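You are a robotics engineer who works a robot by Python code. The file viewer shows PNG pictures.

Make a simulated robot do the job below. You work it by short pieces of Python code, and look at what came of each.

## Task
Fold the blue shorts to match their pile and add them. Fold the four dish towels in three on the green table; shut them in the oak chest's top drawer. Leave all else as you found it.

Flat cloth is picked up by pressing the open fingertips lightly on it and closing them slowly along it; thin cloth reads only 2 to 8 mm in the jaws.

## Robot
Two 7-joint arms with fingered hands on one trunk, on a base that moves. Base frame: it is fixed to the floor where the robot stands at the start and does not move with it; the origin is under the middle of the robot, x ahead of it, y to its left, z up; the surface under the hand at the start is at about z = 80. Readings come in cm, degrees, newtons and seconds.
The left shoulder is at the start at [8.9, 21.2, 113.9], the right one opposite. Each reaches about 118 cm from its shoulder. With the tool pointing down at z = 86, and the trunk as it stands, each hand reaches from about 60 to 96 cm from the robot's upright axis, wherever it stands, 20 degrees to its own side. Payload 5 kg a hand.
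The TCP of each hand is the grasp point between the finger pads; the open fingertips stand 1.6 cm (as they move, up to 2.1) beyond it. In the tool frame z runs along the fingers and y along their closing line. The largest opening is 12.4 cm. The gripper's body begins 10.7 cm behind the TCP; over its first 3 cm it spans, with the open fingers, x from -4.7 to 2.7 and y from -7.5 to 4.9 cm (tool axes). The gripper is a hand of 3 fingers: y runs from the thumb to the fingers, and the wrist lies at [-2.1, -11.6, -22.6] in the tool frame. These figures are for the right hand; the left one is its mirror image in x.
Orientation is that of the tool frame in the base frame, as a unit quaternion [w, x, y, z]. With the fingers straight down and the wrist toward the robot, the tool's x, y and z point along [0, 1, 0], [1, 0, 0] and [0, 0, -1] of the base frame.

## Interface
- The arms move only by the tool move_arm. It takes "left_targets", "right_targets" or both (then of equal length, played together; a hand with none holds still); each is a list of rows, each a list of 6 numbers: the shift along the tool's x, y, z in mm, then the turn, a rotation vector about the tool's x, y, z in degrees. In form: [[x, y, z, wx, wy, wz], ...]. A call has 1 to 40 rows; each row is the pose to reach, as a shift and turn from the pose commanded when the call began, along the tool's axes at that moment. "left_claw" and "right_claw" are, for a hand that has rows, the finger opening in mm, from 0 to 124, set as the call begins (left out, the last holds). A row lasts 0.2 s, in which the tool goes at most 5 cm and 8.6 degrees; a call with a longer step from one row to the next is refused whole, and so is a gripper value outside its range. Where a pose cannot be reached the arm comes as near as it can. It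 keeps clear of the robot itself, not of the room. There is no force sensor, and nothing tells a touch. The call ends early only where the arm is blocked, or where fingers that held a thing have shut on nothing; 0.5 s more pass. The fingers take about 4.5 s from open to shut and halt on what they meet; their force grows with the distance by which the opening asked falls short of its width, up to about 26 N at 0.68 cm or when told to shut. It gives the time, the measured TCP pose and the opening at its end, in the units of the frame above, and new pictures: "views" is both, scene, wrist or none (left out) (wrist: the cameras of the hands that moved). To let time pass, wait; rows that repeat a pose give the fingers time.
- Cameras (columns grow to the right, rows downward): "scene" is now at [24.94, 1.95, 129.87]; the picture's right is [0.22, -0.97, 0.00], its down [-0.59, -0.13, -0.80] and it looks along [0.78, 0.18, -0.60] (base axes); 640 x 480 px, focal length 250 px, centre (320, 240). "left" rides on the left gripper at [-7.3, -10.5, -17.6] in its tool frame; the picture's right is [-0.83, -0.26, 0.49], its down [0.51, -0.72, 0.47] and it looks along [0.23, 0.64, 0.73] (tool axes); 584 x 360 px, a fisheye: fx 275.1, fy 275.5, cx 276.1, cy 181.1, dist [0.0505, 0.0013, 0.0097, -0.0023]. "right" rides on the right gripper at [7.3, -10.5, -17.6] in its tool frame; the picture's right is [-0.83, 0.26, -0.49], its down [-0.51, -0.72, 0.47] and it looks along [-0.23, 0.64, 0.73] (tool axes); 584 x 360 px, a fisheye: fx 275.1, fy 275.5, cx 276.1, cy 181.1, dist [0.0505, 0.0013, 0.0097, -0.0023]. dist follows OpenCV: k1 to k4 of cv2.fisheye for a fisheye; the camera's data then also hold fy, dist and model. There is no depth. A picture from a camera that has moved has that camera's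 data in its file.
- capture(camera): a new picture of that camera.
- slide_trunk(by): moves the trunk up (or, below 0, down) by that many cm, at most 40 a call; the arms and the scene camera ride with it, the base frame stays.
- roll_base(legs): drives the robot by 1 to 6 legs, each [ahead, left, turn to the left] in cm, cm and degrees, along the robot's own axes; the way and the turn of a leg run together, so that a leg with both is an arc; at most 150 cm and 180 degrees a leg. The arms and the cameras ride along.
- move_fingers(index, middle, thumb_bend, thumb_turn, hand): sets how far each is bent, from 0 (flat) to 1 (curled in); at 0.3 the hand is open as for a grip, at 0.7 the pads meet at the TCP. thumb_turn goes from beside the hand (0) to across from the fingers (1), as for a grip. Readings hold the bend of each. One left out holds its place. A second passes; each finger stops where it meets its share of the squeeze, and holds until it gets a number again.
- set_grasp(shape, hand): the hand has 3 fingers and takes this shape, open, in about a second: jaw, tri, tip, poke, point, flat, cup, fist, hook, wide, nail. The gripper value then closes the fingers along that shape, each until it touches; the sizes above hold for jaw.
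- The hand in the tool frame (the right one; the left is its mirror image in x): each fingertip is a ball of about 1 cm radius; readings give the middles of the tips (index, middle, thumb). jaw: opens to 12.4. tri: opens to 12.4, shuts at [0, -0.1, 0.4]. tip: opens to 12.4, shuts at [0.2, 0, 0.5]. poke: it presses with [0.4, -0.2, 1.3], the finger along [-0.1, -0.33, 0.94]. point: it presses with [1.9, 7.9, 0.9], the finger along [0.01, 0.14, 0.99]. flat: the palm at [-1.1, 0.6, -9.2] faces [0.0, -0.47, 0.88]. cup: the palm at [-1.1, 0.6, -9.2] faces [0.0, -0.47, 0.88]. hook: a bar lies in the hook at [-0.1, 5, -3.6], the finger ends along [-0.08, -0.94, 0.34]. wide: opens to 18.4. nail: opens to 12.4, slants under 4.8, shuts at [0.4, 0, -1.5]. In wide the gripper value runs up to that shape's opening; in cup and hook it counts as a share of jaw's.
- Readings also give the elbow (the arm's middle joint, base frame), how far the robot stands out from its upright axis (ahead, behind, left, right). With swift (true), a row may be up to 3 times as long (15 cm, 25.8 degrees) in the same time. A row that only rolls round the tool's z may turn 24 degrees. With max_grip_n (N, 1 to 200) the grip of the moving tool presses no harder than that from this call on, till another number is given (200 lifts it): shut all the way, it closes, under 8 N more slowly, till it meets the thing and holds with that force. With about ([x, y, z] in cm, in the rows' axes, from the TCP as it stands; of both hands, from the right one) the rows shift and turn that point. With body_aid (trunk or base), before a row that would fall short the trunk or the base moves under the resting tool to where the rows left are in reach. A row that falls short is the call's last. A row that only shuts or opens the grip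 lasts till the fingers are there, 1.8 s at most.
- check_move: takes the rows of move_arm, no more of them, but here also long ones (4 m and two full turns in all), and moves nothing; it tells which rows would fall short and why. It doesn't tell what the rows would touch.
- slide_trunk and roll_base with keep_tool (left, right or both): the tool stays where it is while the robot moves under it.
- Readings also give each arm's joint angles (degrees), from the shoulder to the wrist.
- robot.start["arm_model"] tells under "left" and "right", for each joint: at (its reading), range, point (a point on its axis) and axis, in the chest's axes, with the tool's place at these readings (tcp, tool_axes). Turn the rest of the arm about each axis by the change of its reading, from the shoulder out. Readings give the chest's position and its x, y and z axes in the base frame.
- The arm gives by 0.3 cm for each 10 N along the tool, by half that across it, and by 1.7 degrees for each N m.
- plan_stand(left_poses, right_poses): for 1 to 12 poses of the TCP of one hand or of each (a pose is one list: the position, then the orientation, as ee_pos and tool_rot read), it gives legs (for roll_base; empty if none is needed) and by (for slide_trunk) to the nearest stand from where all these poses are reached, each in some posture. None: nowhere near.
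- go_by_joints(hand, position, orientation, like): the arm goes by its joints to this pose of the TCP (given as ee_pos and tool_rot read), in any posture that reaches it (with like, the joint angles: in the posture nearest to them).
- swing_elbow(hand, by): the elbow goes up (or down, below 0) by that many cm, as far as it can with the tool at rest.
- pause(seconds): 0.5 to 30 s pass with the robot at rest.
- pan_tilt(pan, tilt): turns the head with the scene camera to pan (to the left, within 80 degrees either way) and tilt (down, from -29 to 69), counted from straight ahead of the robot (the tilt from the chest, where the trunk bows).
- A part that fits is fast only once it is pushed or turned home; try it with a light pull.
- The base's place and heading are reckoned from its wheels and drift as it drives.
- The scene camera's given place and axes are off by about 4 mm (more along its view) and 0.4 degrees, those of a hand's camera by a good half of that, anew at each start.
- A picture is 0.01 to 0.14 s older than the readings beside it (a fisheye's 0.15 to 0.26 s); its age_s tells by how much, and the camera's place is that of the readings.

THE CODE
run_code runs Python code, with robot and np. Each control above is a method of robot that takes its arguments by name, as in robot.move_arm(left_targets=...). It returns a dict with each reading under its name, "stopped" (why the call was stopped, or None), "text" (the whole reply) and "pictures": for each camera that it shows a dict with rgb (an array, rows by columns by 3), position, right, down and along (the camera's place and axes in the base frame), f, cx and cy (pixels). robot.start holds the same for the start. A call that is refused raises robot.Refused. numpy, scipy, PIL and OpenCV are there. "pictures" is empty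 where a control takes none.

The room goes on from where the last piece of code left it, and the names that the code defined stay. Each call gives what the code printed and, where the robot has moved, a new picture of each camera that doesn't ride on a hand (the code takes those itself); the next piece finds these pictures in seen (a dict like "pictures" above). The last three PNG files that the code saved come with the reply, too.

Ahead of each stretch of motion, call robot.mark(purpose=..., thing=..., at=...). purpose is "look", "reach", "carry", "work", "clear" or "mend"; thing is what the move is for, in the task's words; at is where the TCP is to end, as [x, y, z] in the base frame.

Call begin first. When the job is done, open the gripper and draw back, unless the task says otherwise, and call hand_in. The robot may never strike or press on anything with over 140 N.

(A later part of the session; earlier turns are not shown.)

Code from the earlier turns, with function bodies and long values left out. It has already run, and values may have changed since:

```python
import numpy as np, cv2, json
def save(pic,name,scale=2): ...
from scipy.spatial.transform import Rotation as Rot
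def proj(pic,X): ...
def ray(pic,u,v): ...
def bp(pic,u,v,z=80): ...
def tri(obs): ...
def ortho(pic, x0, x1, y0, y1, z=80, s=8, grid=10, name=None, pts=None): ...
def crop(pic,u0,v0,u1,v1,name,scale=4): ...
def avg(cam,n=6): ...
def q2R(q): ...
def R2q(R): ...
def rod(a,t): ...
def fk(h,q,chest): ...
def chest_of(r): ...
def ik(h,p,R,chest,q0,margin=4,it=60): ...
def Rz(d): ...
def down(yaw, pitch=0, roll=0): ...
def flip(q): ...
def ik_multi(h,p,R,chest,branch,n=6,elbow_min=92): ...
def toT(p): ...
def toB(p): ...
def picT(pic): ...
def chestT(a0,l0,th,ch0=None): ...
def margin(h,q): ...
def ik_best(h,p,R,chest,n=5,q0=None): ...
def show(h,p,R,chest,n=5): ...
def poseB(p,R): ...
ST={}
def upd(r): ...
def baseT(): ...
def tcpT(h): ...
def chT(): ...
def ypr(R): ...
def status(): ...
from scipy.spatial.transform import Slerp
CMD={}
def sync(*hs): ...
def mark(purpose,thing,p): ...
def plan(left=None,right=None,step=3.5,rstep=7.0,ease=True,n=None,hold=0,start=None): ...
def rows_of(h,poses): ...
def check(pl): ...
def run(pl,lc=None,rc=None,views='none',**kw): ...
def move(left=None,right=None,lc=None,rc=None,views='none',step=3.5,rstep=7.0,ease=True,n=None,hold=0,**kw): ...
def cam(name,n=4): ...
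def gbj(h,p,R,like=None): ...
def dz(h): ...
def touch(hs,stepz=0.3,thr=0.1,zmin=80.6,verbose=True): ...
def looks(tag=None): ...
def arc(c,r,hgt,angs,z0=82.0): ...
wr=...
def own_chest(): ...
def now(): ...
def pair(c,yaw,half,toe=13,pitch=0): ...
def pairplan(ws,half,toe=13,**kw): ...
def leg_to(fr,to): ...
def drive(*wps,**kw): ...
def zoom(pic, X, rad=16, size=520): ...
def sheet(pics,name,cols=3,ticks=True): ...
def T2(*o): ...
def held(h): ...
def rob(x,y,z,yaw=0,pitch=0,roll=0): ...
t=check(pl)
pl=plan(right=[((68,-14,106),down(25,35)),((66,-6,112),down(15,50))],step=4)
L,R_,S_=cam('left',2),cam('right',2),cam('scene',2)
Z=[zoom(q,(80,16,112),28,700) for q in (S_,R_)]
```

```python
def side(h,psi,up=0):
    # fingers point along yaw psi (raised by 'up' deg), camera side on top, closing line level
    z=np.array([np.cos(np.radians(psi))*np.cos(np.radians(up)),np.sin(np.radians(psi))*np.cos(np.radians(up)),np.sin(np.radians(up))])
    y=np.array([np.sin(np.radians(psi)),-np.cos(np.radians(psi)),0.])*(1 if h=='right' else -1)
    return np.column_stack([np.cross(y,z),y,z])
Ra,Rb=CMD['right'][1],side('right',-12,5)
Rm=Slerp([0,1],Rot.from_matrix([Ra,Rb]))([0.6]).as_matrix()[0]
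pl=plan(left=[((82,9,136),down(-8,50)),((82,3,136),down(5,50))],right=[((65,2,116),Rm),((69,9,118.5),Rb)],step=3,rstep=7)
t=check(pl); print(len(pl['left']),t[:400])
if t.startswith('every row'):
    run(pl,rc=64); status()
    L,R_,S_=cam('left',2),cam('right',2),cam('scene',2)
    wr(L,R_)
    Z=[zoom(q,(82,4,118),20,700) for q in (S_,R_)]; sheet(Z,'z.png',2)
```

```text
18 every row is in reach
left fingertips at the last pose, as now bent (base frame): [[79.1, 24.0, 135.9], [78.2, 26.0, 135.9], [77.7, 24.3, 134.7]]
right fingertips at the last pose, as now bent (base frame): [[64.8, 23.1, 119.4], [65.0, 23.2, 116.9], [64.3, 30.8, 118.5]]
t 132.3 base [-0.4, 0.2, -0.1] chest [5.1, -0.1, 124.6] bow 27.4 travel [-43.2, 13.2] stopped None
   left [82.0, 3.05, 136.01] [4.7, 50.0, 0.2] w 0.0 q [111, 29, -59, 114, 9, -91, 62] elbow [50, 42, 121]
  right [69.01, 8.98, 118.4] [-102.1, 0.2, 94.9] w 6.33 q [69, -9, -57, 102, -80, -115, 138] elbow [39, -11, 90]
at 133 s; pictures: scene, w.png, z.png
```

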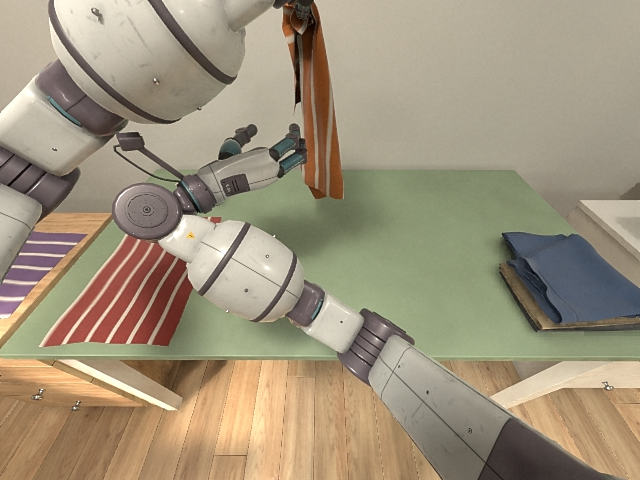

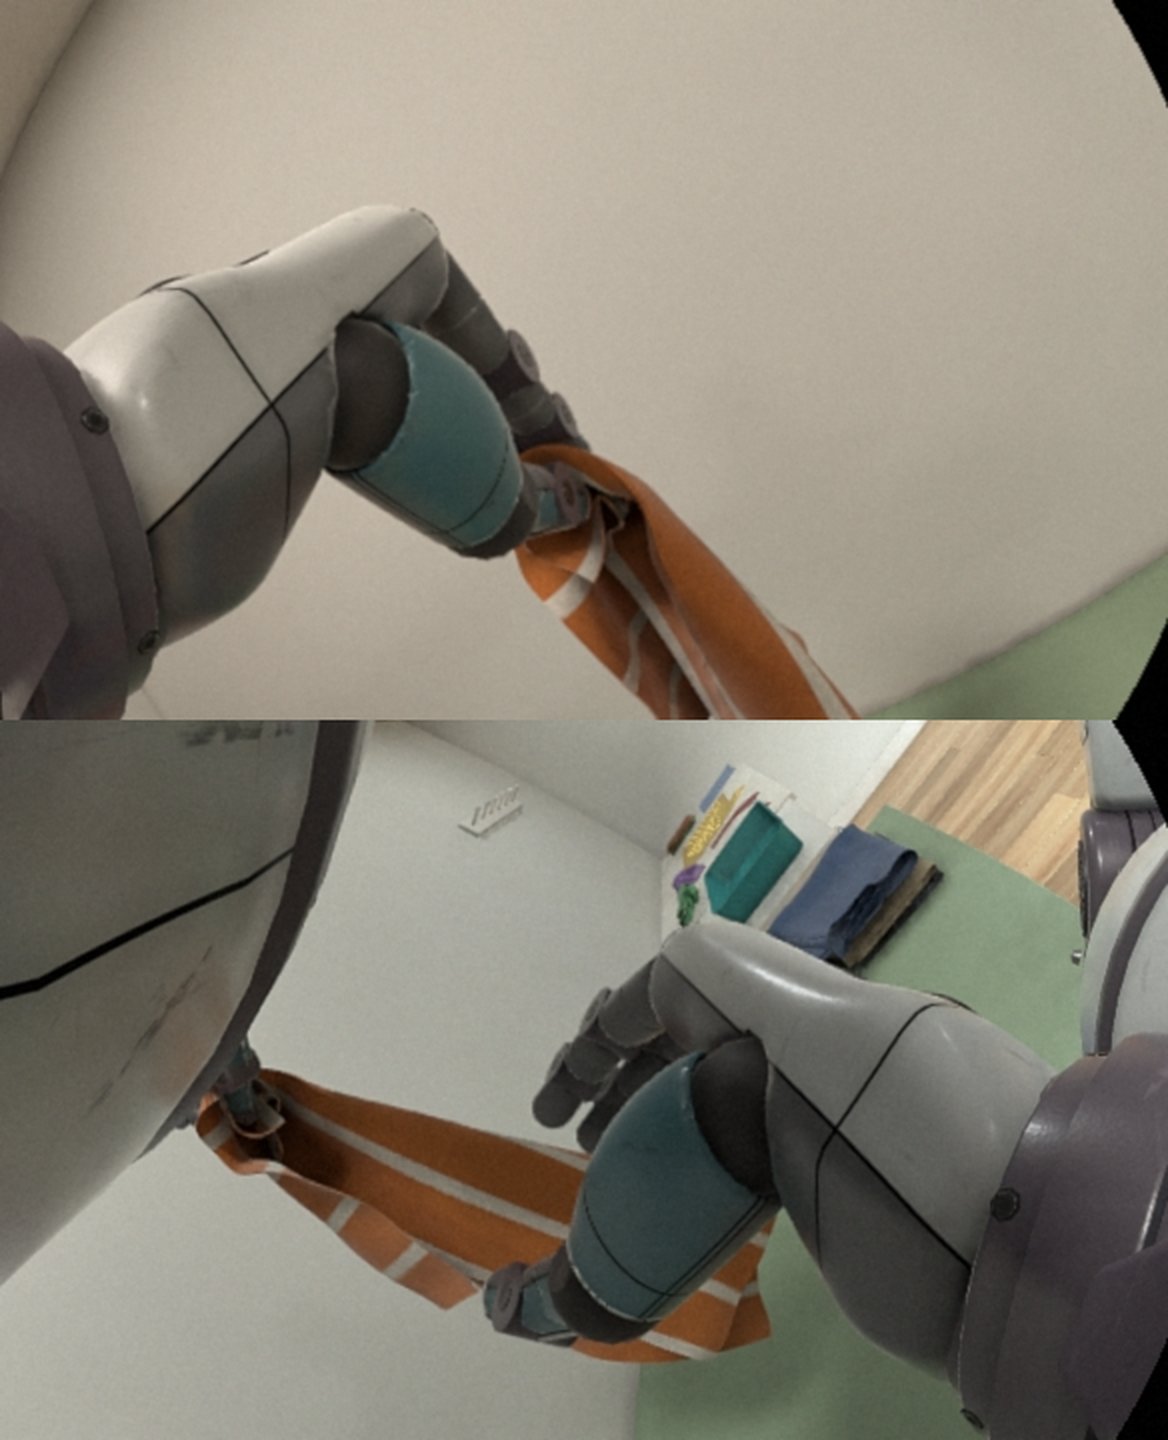

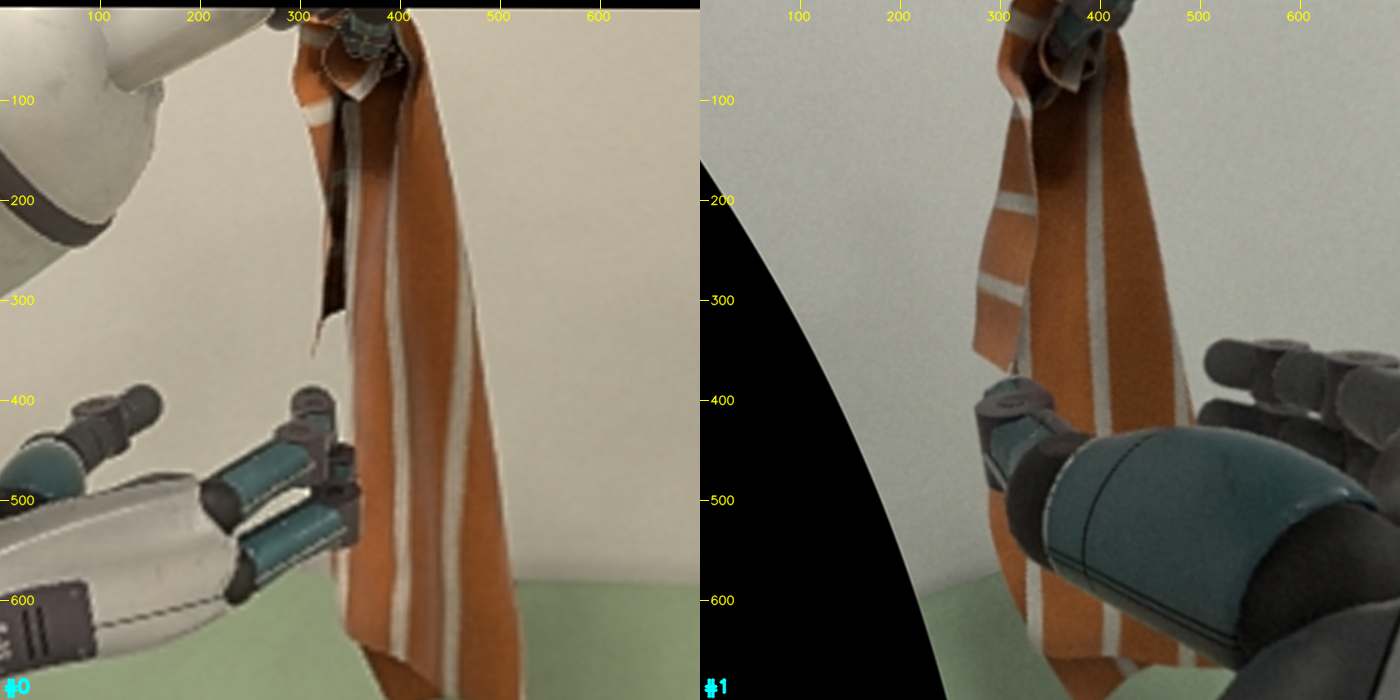

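```python
B=T2((0,313,356),(1,309,372)); B2=T2((0,321,318),(1,274,347))
T2((0,345,632),(1,345,660))
def epi(za,u,v,zb,ds):
    d=ray(za,u,v); p=za['position']
    for a in ds:
        X=p+d*(a-p[0])/d[0]; print('   ',np.round(X,1),np.round(proj(zb,X)))
print('white edge'); epi(Z[0],347,350,Z[1],(76,78,80,82,84,86))
print('2nd stripe'); epi(Z[0],397,350,Z[1],(74,76,78,80,82))
print('3rd stripe'); epi(Z[0],462,350,Z[1],(72,74,76,78,80))
c=chT(); q=np.array(ST['right_joint angles'])
for p,psi in (((74,8,118.5),-8),((81,6,119),-5),((81,6,119),5)):
    q2,e,pts=ik('right',np.array(p,float),side('right',psi,5),c,q,margin=0); print(p,psi,np.round(q2),round(e,2),np.round(pts[3]),np.round(pts[5]))
print(np.round(fk('left',ST['left_joint angles'],c)[2]))
```

```text
[ 83.    6.2 117. ] [[0.5, 3.6], [-1.1, -3.6]]
[ 87.6   6.1 117.8] [[0.8, 4.4], [-1.4, -4.2]]
[82.   4.4 98.9] [[-1.9, 6.1], [-0.4, -7.0]]
white edge
    [ 76.    3.7 120.1] [423. 326.]
    [ 78.    3.9 119.4] [395. 335.]
    [ 80.    4.  118.7] [370. 343.]
    [ 82.    4.2 118. ] [347. 350.]
    [ 84.    4.3 117.3] [327. 357.]
    [ 86.    4.5 116.6] [309. 363.]
2nd stripe
    [ 74.    1.1 120.8] [492. 311.]
    [ 76.    1.2 120.1] [461. 321.]
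    [ 78.    1.2 119.4] [434. 329.]
    [ 80.    1.3 118.8] [410. 337.]
    [ 82.    1.3 118.1] [388. 345.]
3rd stripe
    [ 72.   -2.  121.6] [569. 295.]
    [ 74.   -2.1 120.9] [536. 305.]
    [ 76.   -2.1 120.2] [507. 315.]
    [ 78.   -2.2 119.5] [480. 323.]
    [ 80.   -2.3 118.8] [456. 331.]
(74, 8, 118.5) -8 [  70.   -7.  -54.  100.  -73. -109.  142.] 0.0 [ 40. -12.  90.] [ 54.  23. 114.]
(81, 6, 119) -5 [  72.   -5.  -49.   95.  -66. -102.  146.] 0.0 [ 42. -14.  92.] [ 60.  19. 115.]
(81, 6, 119) 5 [ 71.  -1. -49. 102. -59. -95. 145.] 0.0 [ 41. -18.  91.] [ 58.  16. 115.]
[[  7.  13. 124.]
 [  7.  21. 124.]
 [ 19.  28. 122.]
 [ 50.  42. 121.]
 [ 55.  30. 128.]
 [ 57.   3. 142.]
 [ 63.   4. 141.]]
at 133 s; pictures: none, as the robot has not moved
```

```python
print(np.round(Z[1]['position'],1))
pl=plan(right=[((80.5,7.6,119.0),side('right',-12,5))],step=2.5); print(check(pl)[:100])
run(pl,rc=30); status()
def tips(h): 
    p,R=tcpT(h); return np.array(ST[h+'_fingertips'])@R.T+p
print(np.round(tips('right'),1))
R_,S_=cam('right',2),cam('scene',2)
Z=[zoom(q,(83,6,118),10,700) for q in (S_,R_)]; sheet(Z,'z.png',2)
for z in Z: print(np.round(proj(z,tips('right'))))
```

```text
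[ 53.5  23.  124.2]
right hand would fall short: row 2, 3, 4, 5, 6, 7 (row 2: the arm would meet the other arm; short by
  dev right [-10.14   1.26  -0.46]
t 135.9 base [-0.4, 0.2, -0.1] chest [5.1, -0.1, 124.7] bow 27.3 travel [-43.2, 13.2] stopped None
   left [81.98, 3.05, 136.0] [4.7, 50.0, 0.2] w 0.0 q [111, 29, -60, 114, 9, -91, 62] elbow [50, 42, 121]
  right [70.36, 8.86, 118.54] [-102.0, 0.2, 94.9] w 3.62 q [70, -9, -56, 100, -78, -115, 139] elbow [40, -11, 90]
[[ 70.2   6.1 119.4]
 [ 70.4   6.2 117. ]
 [ 71.3  11.6 118.6]]
[[290. 468.]
 [290. 562.]
 [ 68. 476.]]
[[688. 384.]
 [673. 505.]
 [415. 455.]]
at 136 s; pictures: scene, z.png
```

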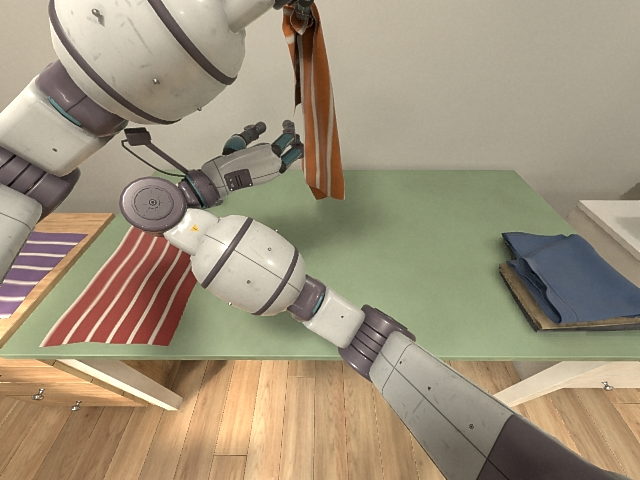

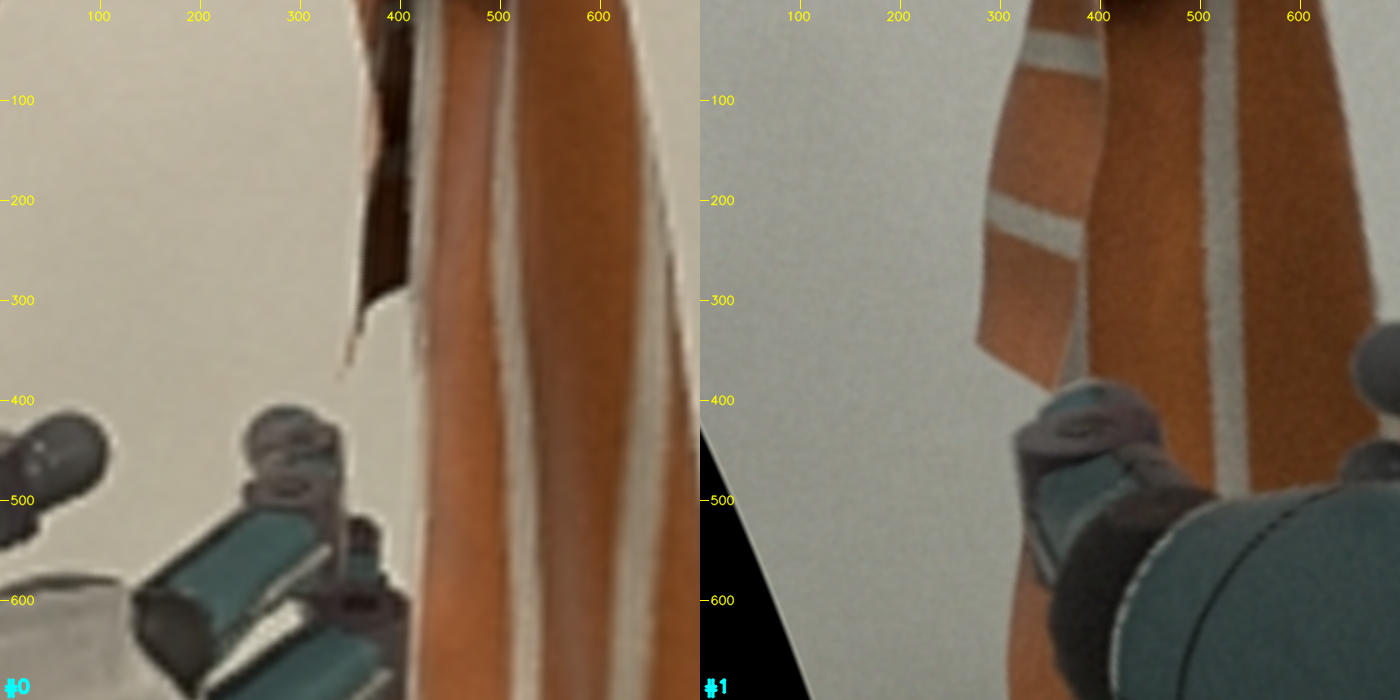

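```python
def go(pl,**kw):
    t=check(pl)
    if not t.startswith('every row'):
        print('NOT RUN:',t[:500]); return False
    r=run(pl,**kw)
    for h in pl:
        if np.linalg.norm(tcpT(h)[0]-CMD[h][0])>1.5: print('fell short',h,r['text'][:200]); sync(h); return False
    return not r['stopped']
sync('right')
upd(robot.swing_elbow(hand='left',by=12)); status()
ok=go(plan(right=[((80.5,7.8,119.0),side('right',-12,5))],step=2.5)); status()
print(np.round(tips('right'),1))
R_,S_=cam('right',2),cam('scene',2)
Z=[zoom(q,(83,6,118),10,700) for q in (S_,R_)]; sheet(Z,'z.png',2)
for z in Z: print(np.round(proj(z,tips('right'))))
```

```text
t 137.8 base [-0.4, 0.2, -0.1] chest [5.1, -0.1, 124.7] bow 27.3 travel [-43.2, 13.2] stopped None
   left [82.0, 3.02, 135.94] [4.9, 50.0, 0.3] w 0.0 q [130, 34, -82, 114, 19, -87, 80] elbow [47, 45, 133]
  right [70.49, 8.84, 118.47] [-102.0, 0.2, 94.8] w 3.02 q [69, -9, -56, 100, -78, -115, 139] elbow [40, -11, 90]
t 139.6 base [-0.4, 0.2, -0.1] chest [5.1, -0.2, 124.6] bow 27.4 travel [-43.2, 13.2] stopped None
   left [81.97, 2.98, 135.98] [4.9, 50.0, 0.3] w 0.0 q [130, 34, -82, 114, 20, -87, 80] elbow [47, 45, 133]
  right [80.58, 7.73, 119.0] [-102.2, -0.4, 95.0] w 3.02 q [81, -5, -58, 88, -62, -115, 151] elbow [46, -14, 97]
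[[ 80.5   5.3 119.9]
 [ 80.7   5.3 117.4]
 [ 81.4  10.2 119. ]]
[[365. 316.]
 [369. 396.]
 [194. 329.]]
[[432. 298.]
 [425. 381.]
 [261. 355.]]
at 140 s; pictures: scene, z.png
```

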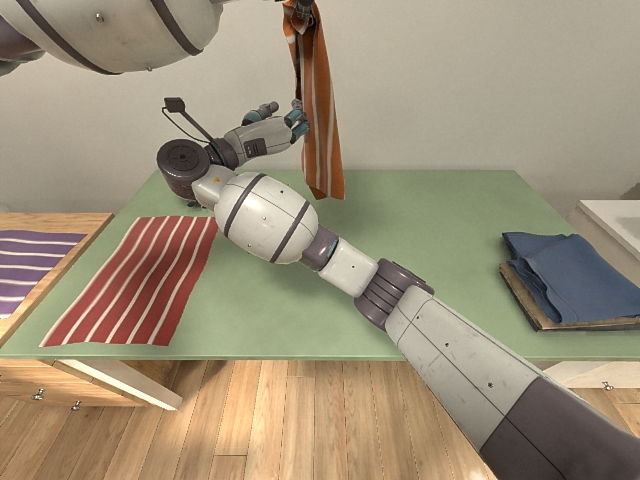

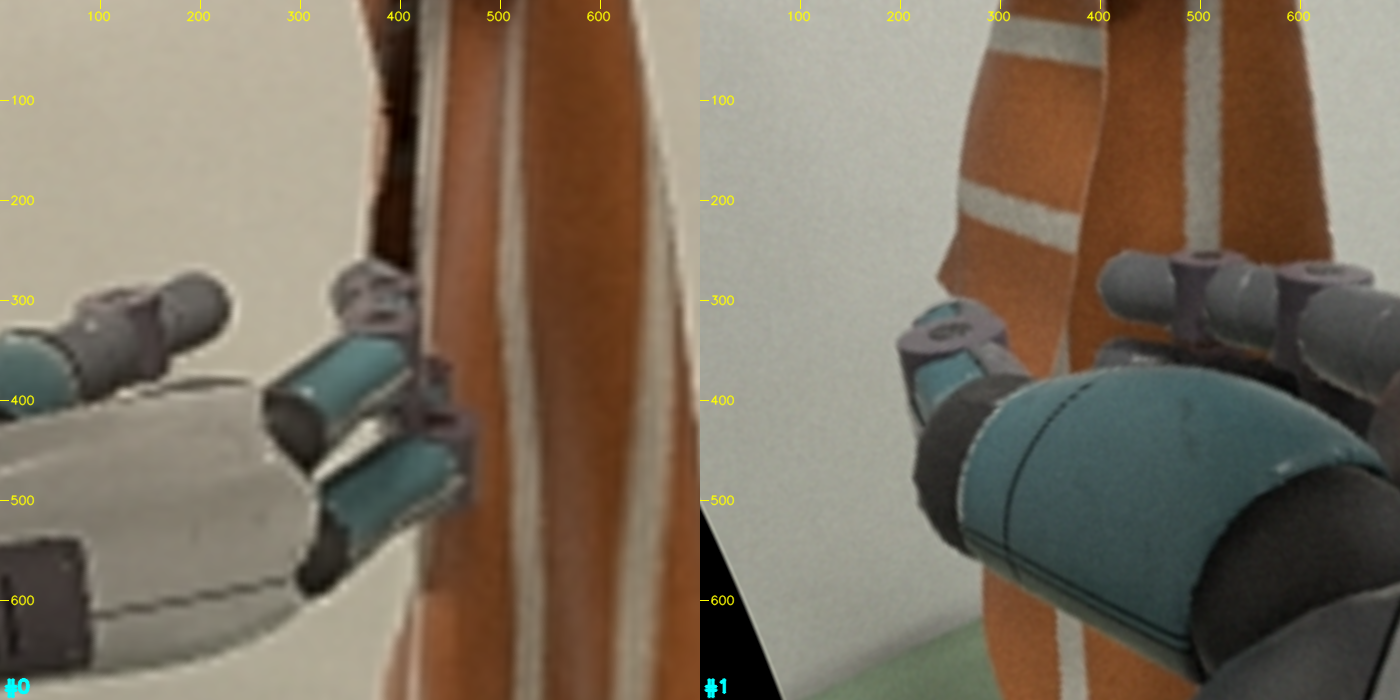

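```python
ok=go(plan(right=[((82,6.7,119.2),side('right',-12,5)),((85.2,6.4,119.4),side('right',-12,5))],step=1.2)); status()
print(np.round(tips('right'),1))
R_,S_,L=cam('right',2),cam('scene',2),cam('left',2)
Z=[zoom(q,(84,6,118),10,700) for q in (S_,R_)]; sheet(Z,'z.png',2); save(L,'l.png',1.5)
```

```text
t 141.4 base [-0.4, 0.2, -0.1] chest [5.1, -0.1, 124.7] bow 27.3 travel [-43.2, 13.2] stopped None
   left [81.95, 2.99, 135.96] [4.9, 50.0, 0.3] w 0.0 q [130, 34, -82, 114, 20, -87, 80] elbow [47, 45, 133]
  right [85.23, 6.4, 119.41] [-102.1, -0.4, 95.0] w 3.02 q [87, -3, -61, 83, -53, -115, 157] elbow [49, -16, 101]
[[ 85.1   4.  120.3]
 [ 85.4   3.9 117.9]
 [ 86.1   8.9 119.4]]
at 142 s; pictures: scene, z.png, l.png
```

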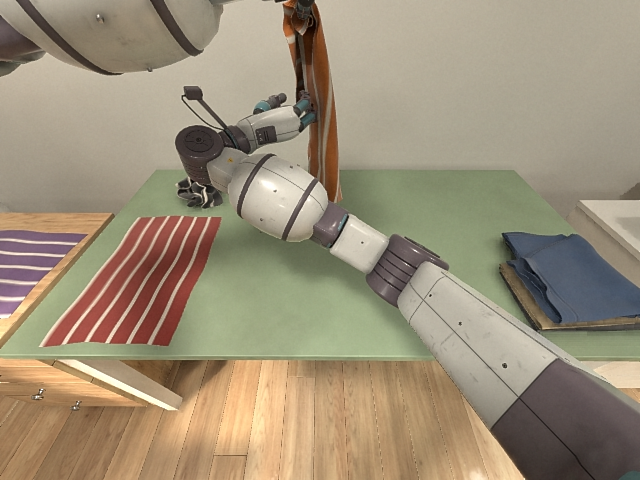

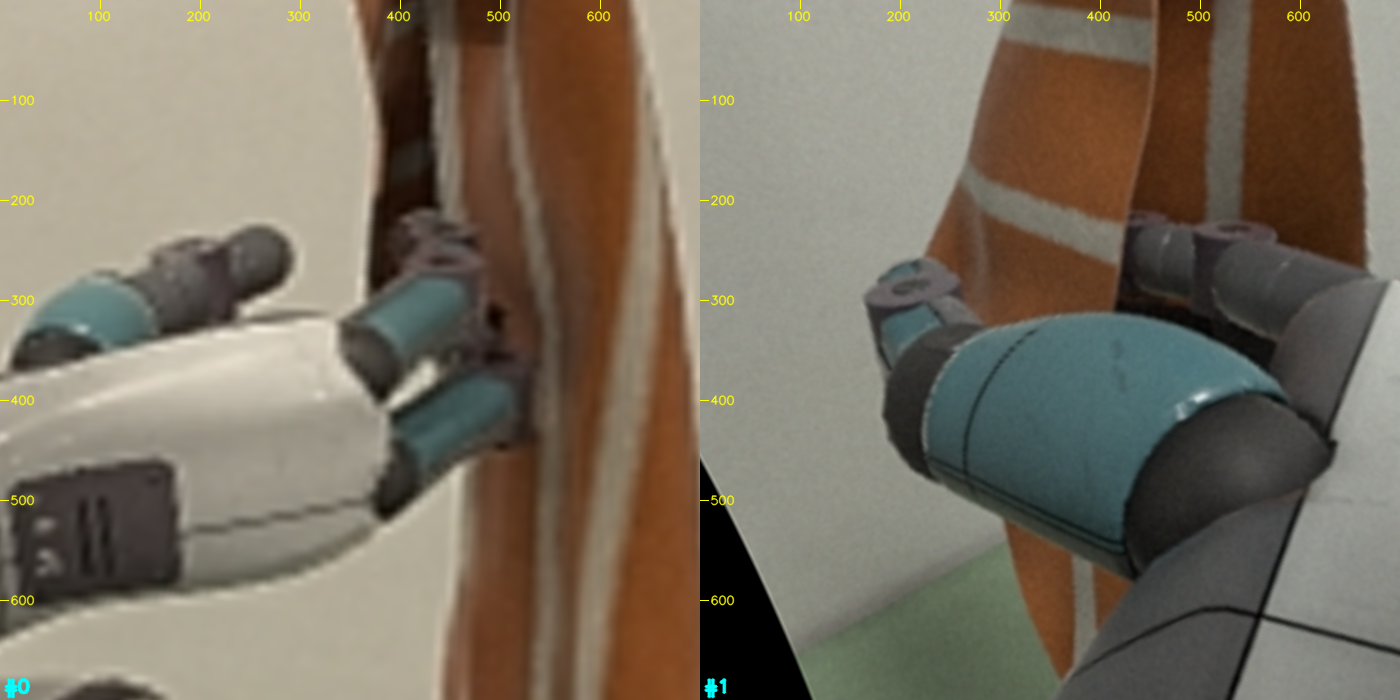

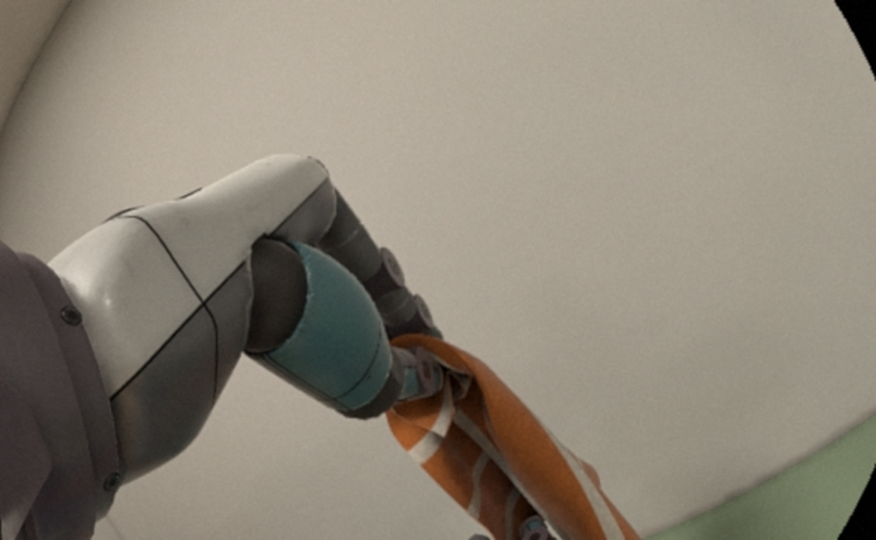

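```python
mark('work','orange dish towel',CMD['right'][0])
move(right=[CMD['right'][0]],rc=0,n=1); status(); print(ST['right_fingertips'],held('right'))
R0_=cam('right',2)
ok=go(plan(left=[((90,0,133),down(5,40)),((95,-3,128),down(5,30))],step=3)); status(); print(held('right'))
R_,S_,L=cam('right',2),cam('scene',2),cam('left',2)
wr(R0_,R_); save(S_,'s.png')
```

```text
t 143.3 base [-0.4, 0.2, -0.1] chest [5.1, -0.1, 124.7] bow 27.3 travel [-43.2, 13.2] stopped None
   left [81.97, 3.0, 135.97] [4.9, 50.0, 0.3] w 0.0 q [130, 34, -82, 114, 20, -87, 80] elbow [47, 45, 133]
  right [85.23, 6.4, 119.41] [-102.1, -0.4, 95.0] w 0.0 q [87, -3, -61, 83, -53, -115, 157] elbow [49, -16, 101]
[[0.9, 0.58, 0.54], [-1.53, 0.28, 0.54], [-0.07, -1.34, 0.53]] 1.77
t 145.5 base [-0.4, 0.2, -0.1] chest [5.1, -0.2, 124.6] bow 27.4 travel [-43.2, 13.2] stopped None
   left [94.92, -3.04, 127.84] [5.1, 30.1, 0.2] w 0.0 q [127, 21, -82, 84, 35, -77, 71] elbow [52, 35, 132]
  right [85.24, 6.31, 119.33] [-102.1, -0.4, 94.8] w 0.0 q [87, -3, -61, 83, -53, -115, 157] elbow [49, -16, 101]
1.24
at 146 s; pictures: scene, w.png, s.png
```

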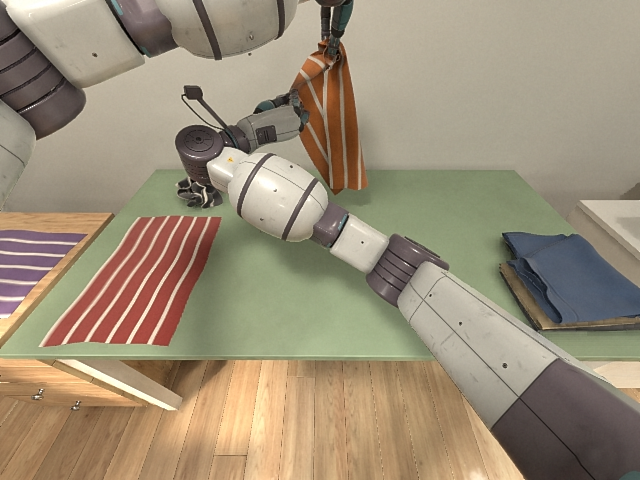

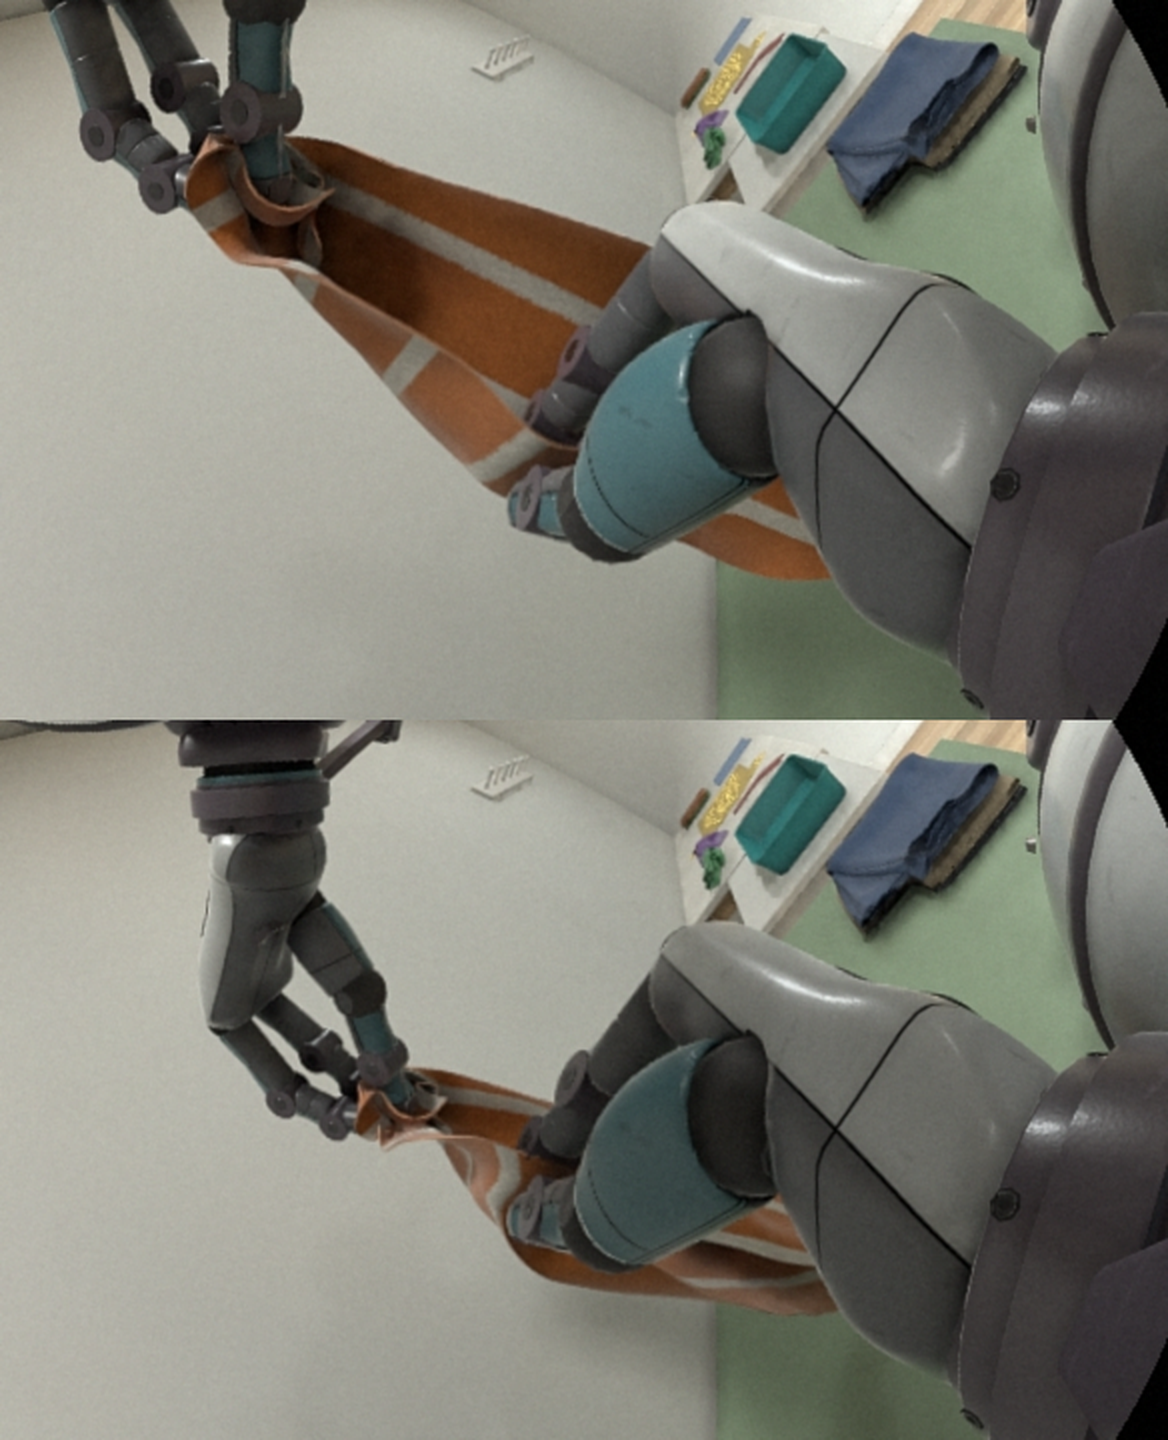

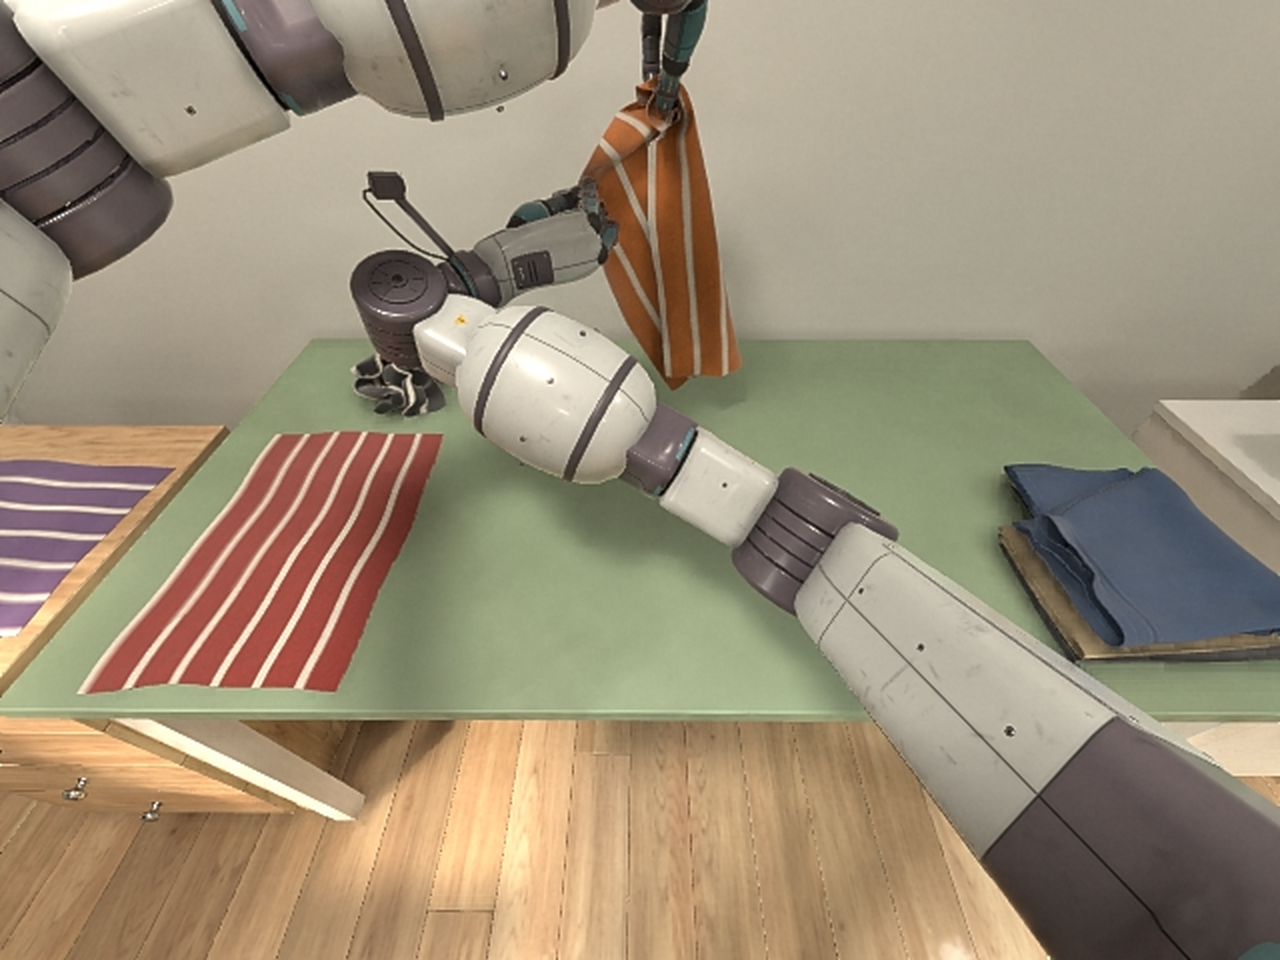

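```python
def mix(Ra,Rb,t): return Slerp([0,1],Rot.from_matrix([Ra,Rb]))([t]).as_matrix()[0]
mark('clear','orange dish towel',(76,30,112))
go(plan(left=[CMD['left'][0]+[0,0,0.8]],n=7,ease=False),lc=50); print(held('right'))
Ra,Rb=CMD['right'][1],down(0,30)
La,Lb=CMD['left'][1],down(-25,50)
pl=plan(left=[((95,6,135),down(0,35)),((92,20,136),down(-10,40)),((82,31,126),down(-20,45)),((72,32,113),Lb)],
        right=[((85,2,119.5),mix(Ra,Rb,0.15)),((85,-5,122),mix(Ra,Rb,0.45)),((85.5,-10,128),mix(Ra,Rb,0.75)),((86,-12,135),Rb)],step=3.5,rstep=6)
mark('work','orange dish towel',(86,-12,135))
ok=go(pl); status(); print(held('right'))
R_,S_,L=cam('right',2),cam('scene',2),cam('left',2)
wr(L,R_); Z=[zoom(q,(85,-8,112),28,700) for q in (S_,L)]; sheet(Z,'z.png',2)
```

```text
1.24
t 152.2 base [-0.4, 0.2, -0.1] chest [5.1, -0.1, 124.6] bow 27.4 travel [-43.2, 13.2] stopped None
   left [71.95, 32.0, 113.04] [-24.8, 49.9, 0.0] w 4.91 q [83, 86, -61, 124, -3, -13, 89] elbow [13, 69, 121]
  right [85.96, -12.05, 134.98] [-0.4, 30.1, 0.2] w 0.0 q [112, 34, -50, 102, 35, -88, 48] elbow [48, -46, 122]
0.84
at 152 s; pictures: scene, w.png, z.png
```

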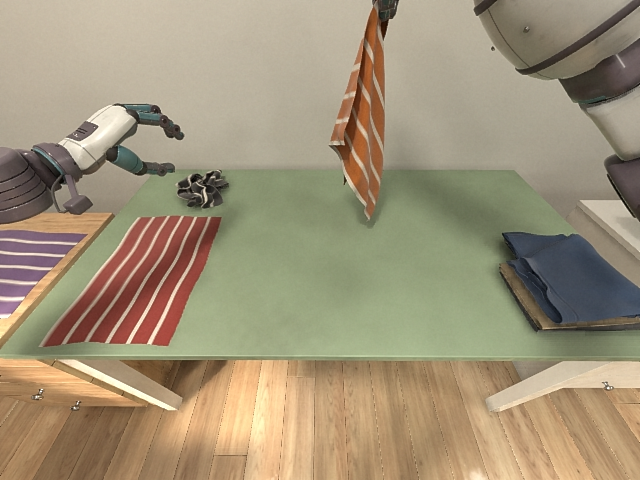

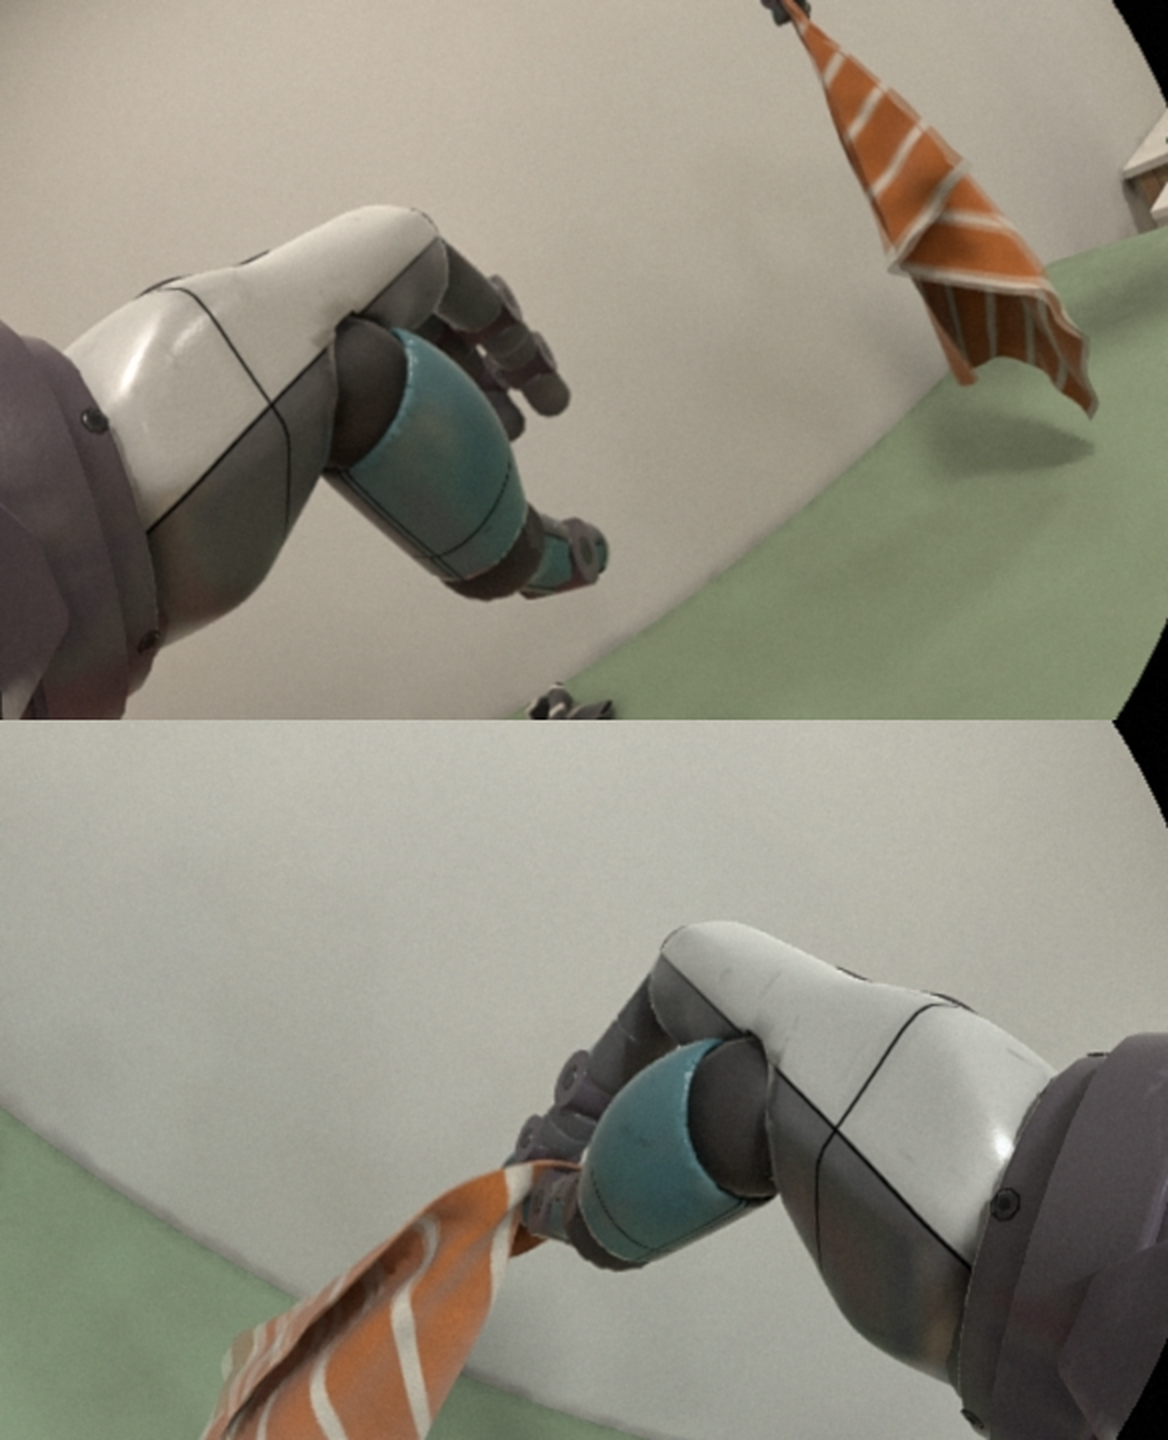

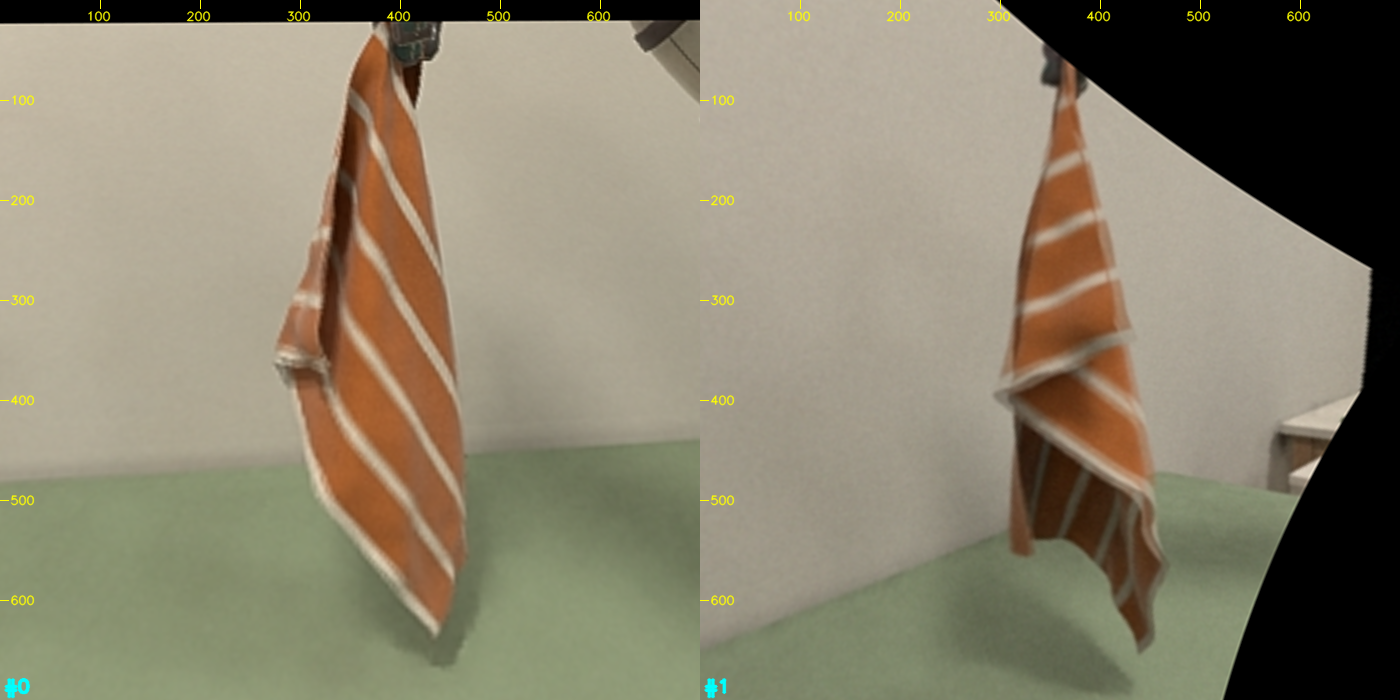

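```python
R_,S_,L=cam('right',3),cam('scene',3),cam('left',3)
Z=[zoom(q,(85,-6,107),12,700) for q in (S_,L)]; sheet(Z,'z.png',2); save(R_,'r.png')
```

```text
at 156 s; pictures: z.png, r.png
```

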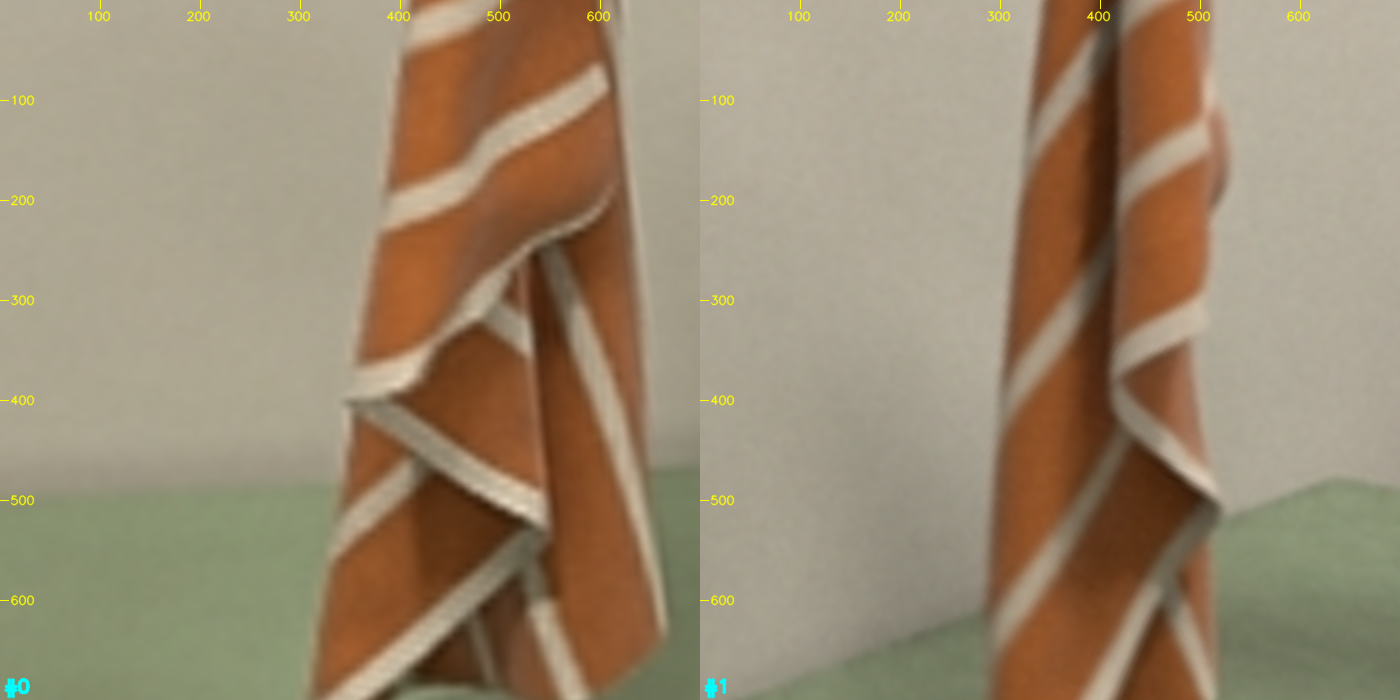

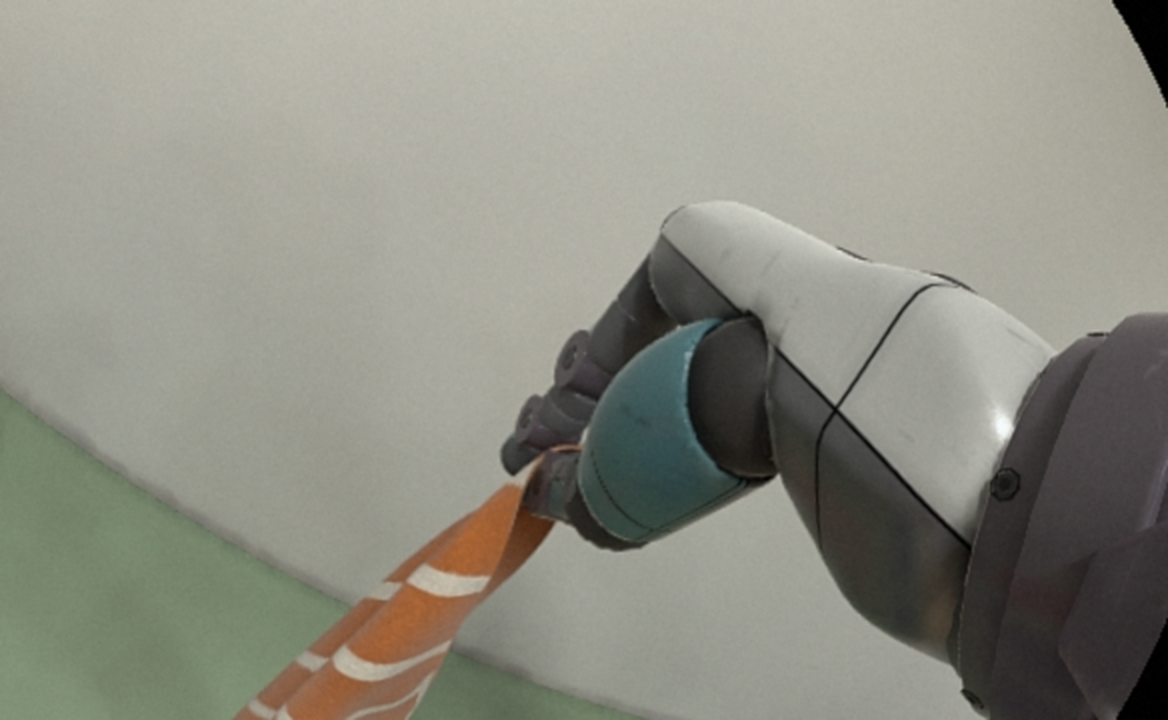

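```python
upd(robot.pause(seconds=0.5)); print(ST['time'],ST['right_fingertips'],held('right'),ST['right_bend'])
R_,S_,L=cam('right',1),cam('scene',1),cam('left',1)
Z=[zoom(q,(85,-10,110),28,700) for q in (S_,L)]; sheet(Z,'z.png',2); crop(R_,200,150,360,310,'r.png',5)
```

```text
158.8 [[1.14, 0.41, 0.54], [-1.76, 0.15, 0.42], [-0.2, -0.56, 0.22]] 0.84 [0.69, 0.71, 0.7, 1.0]
at 159 s; pictures: scene, z.png, r.png
```

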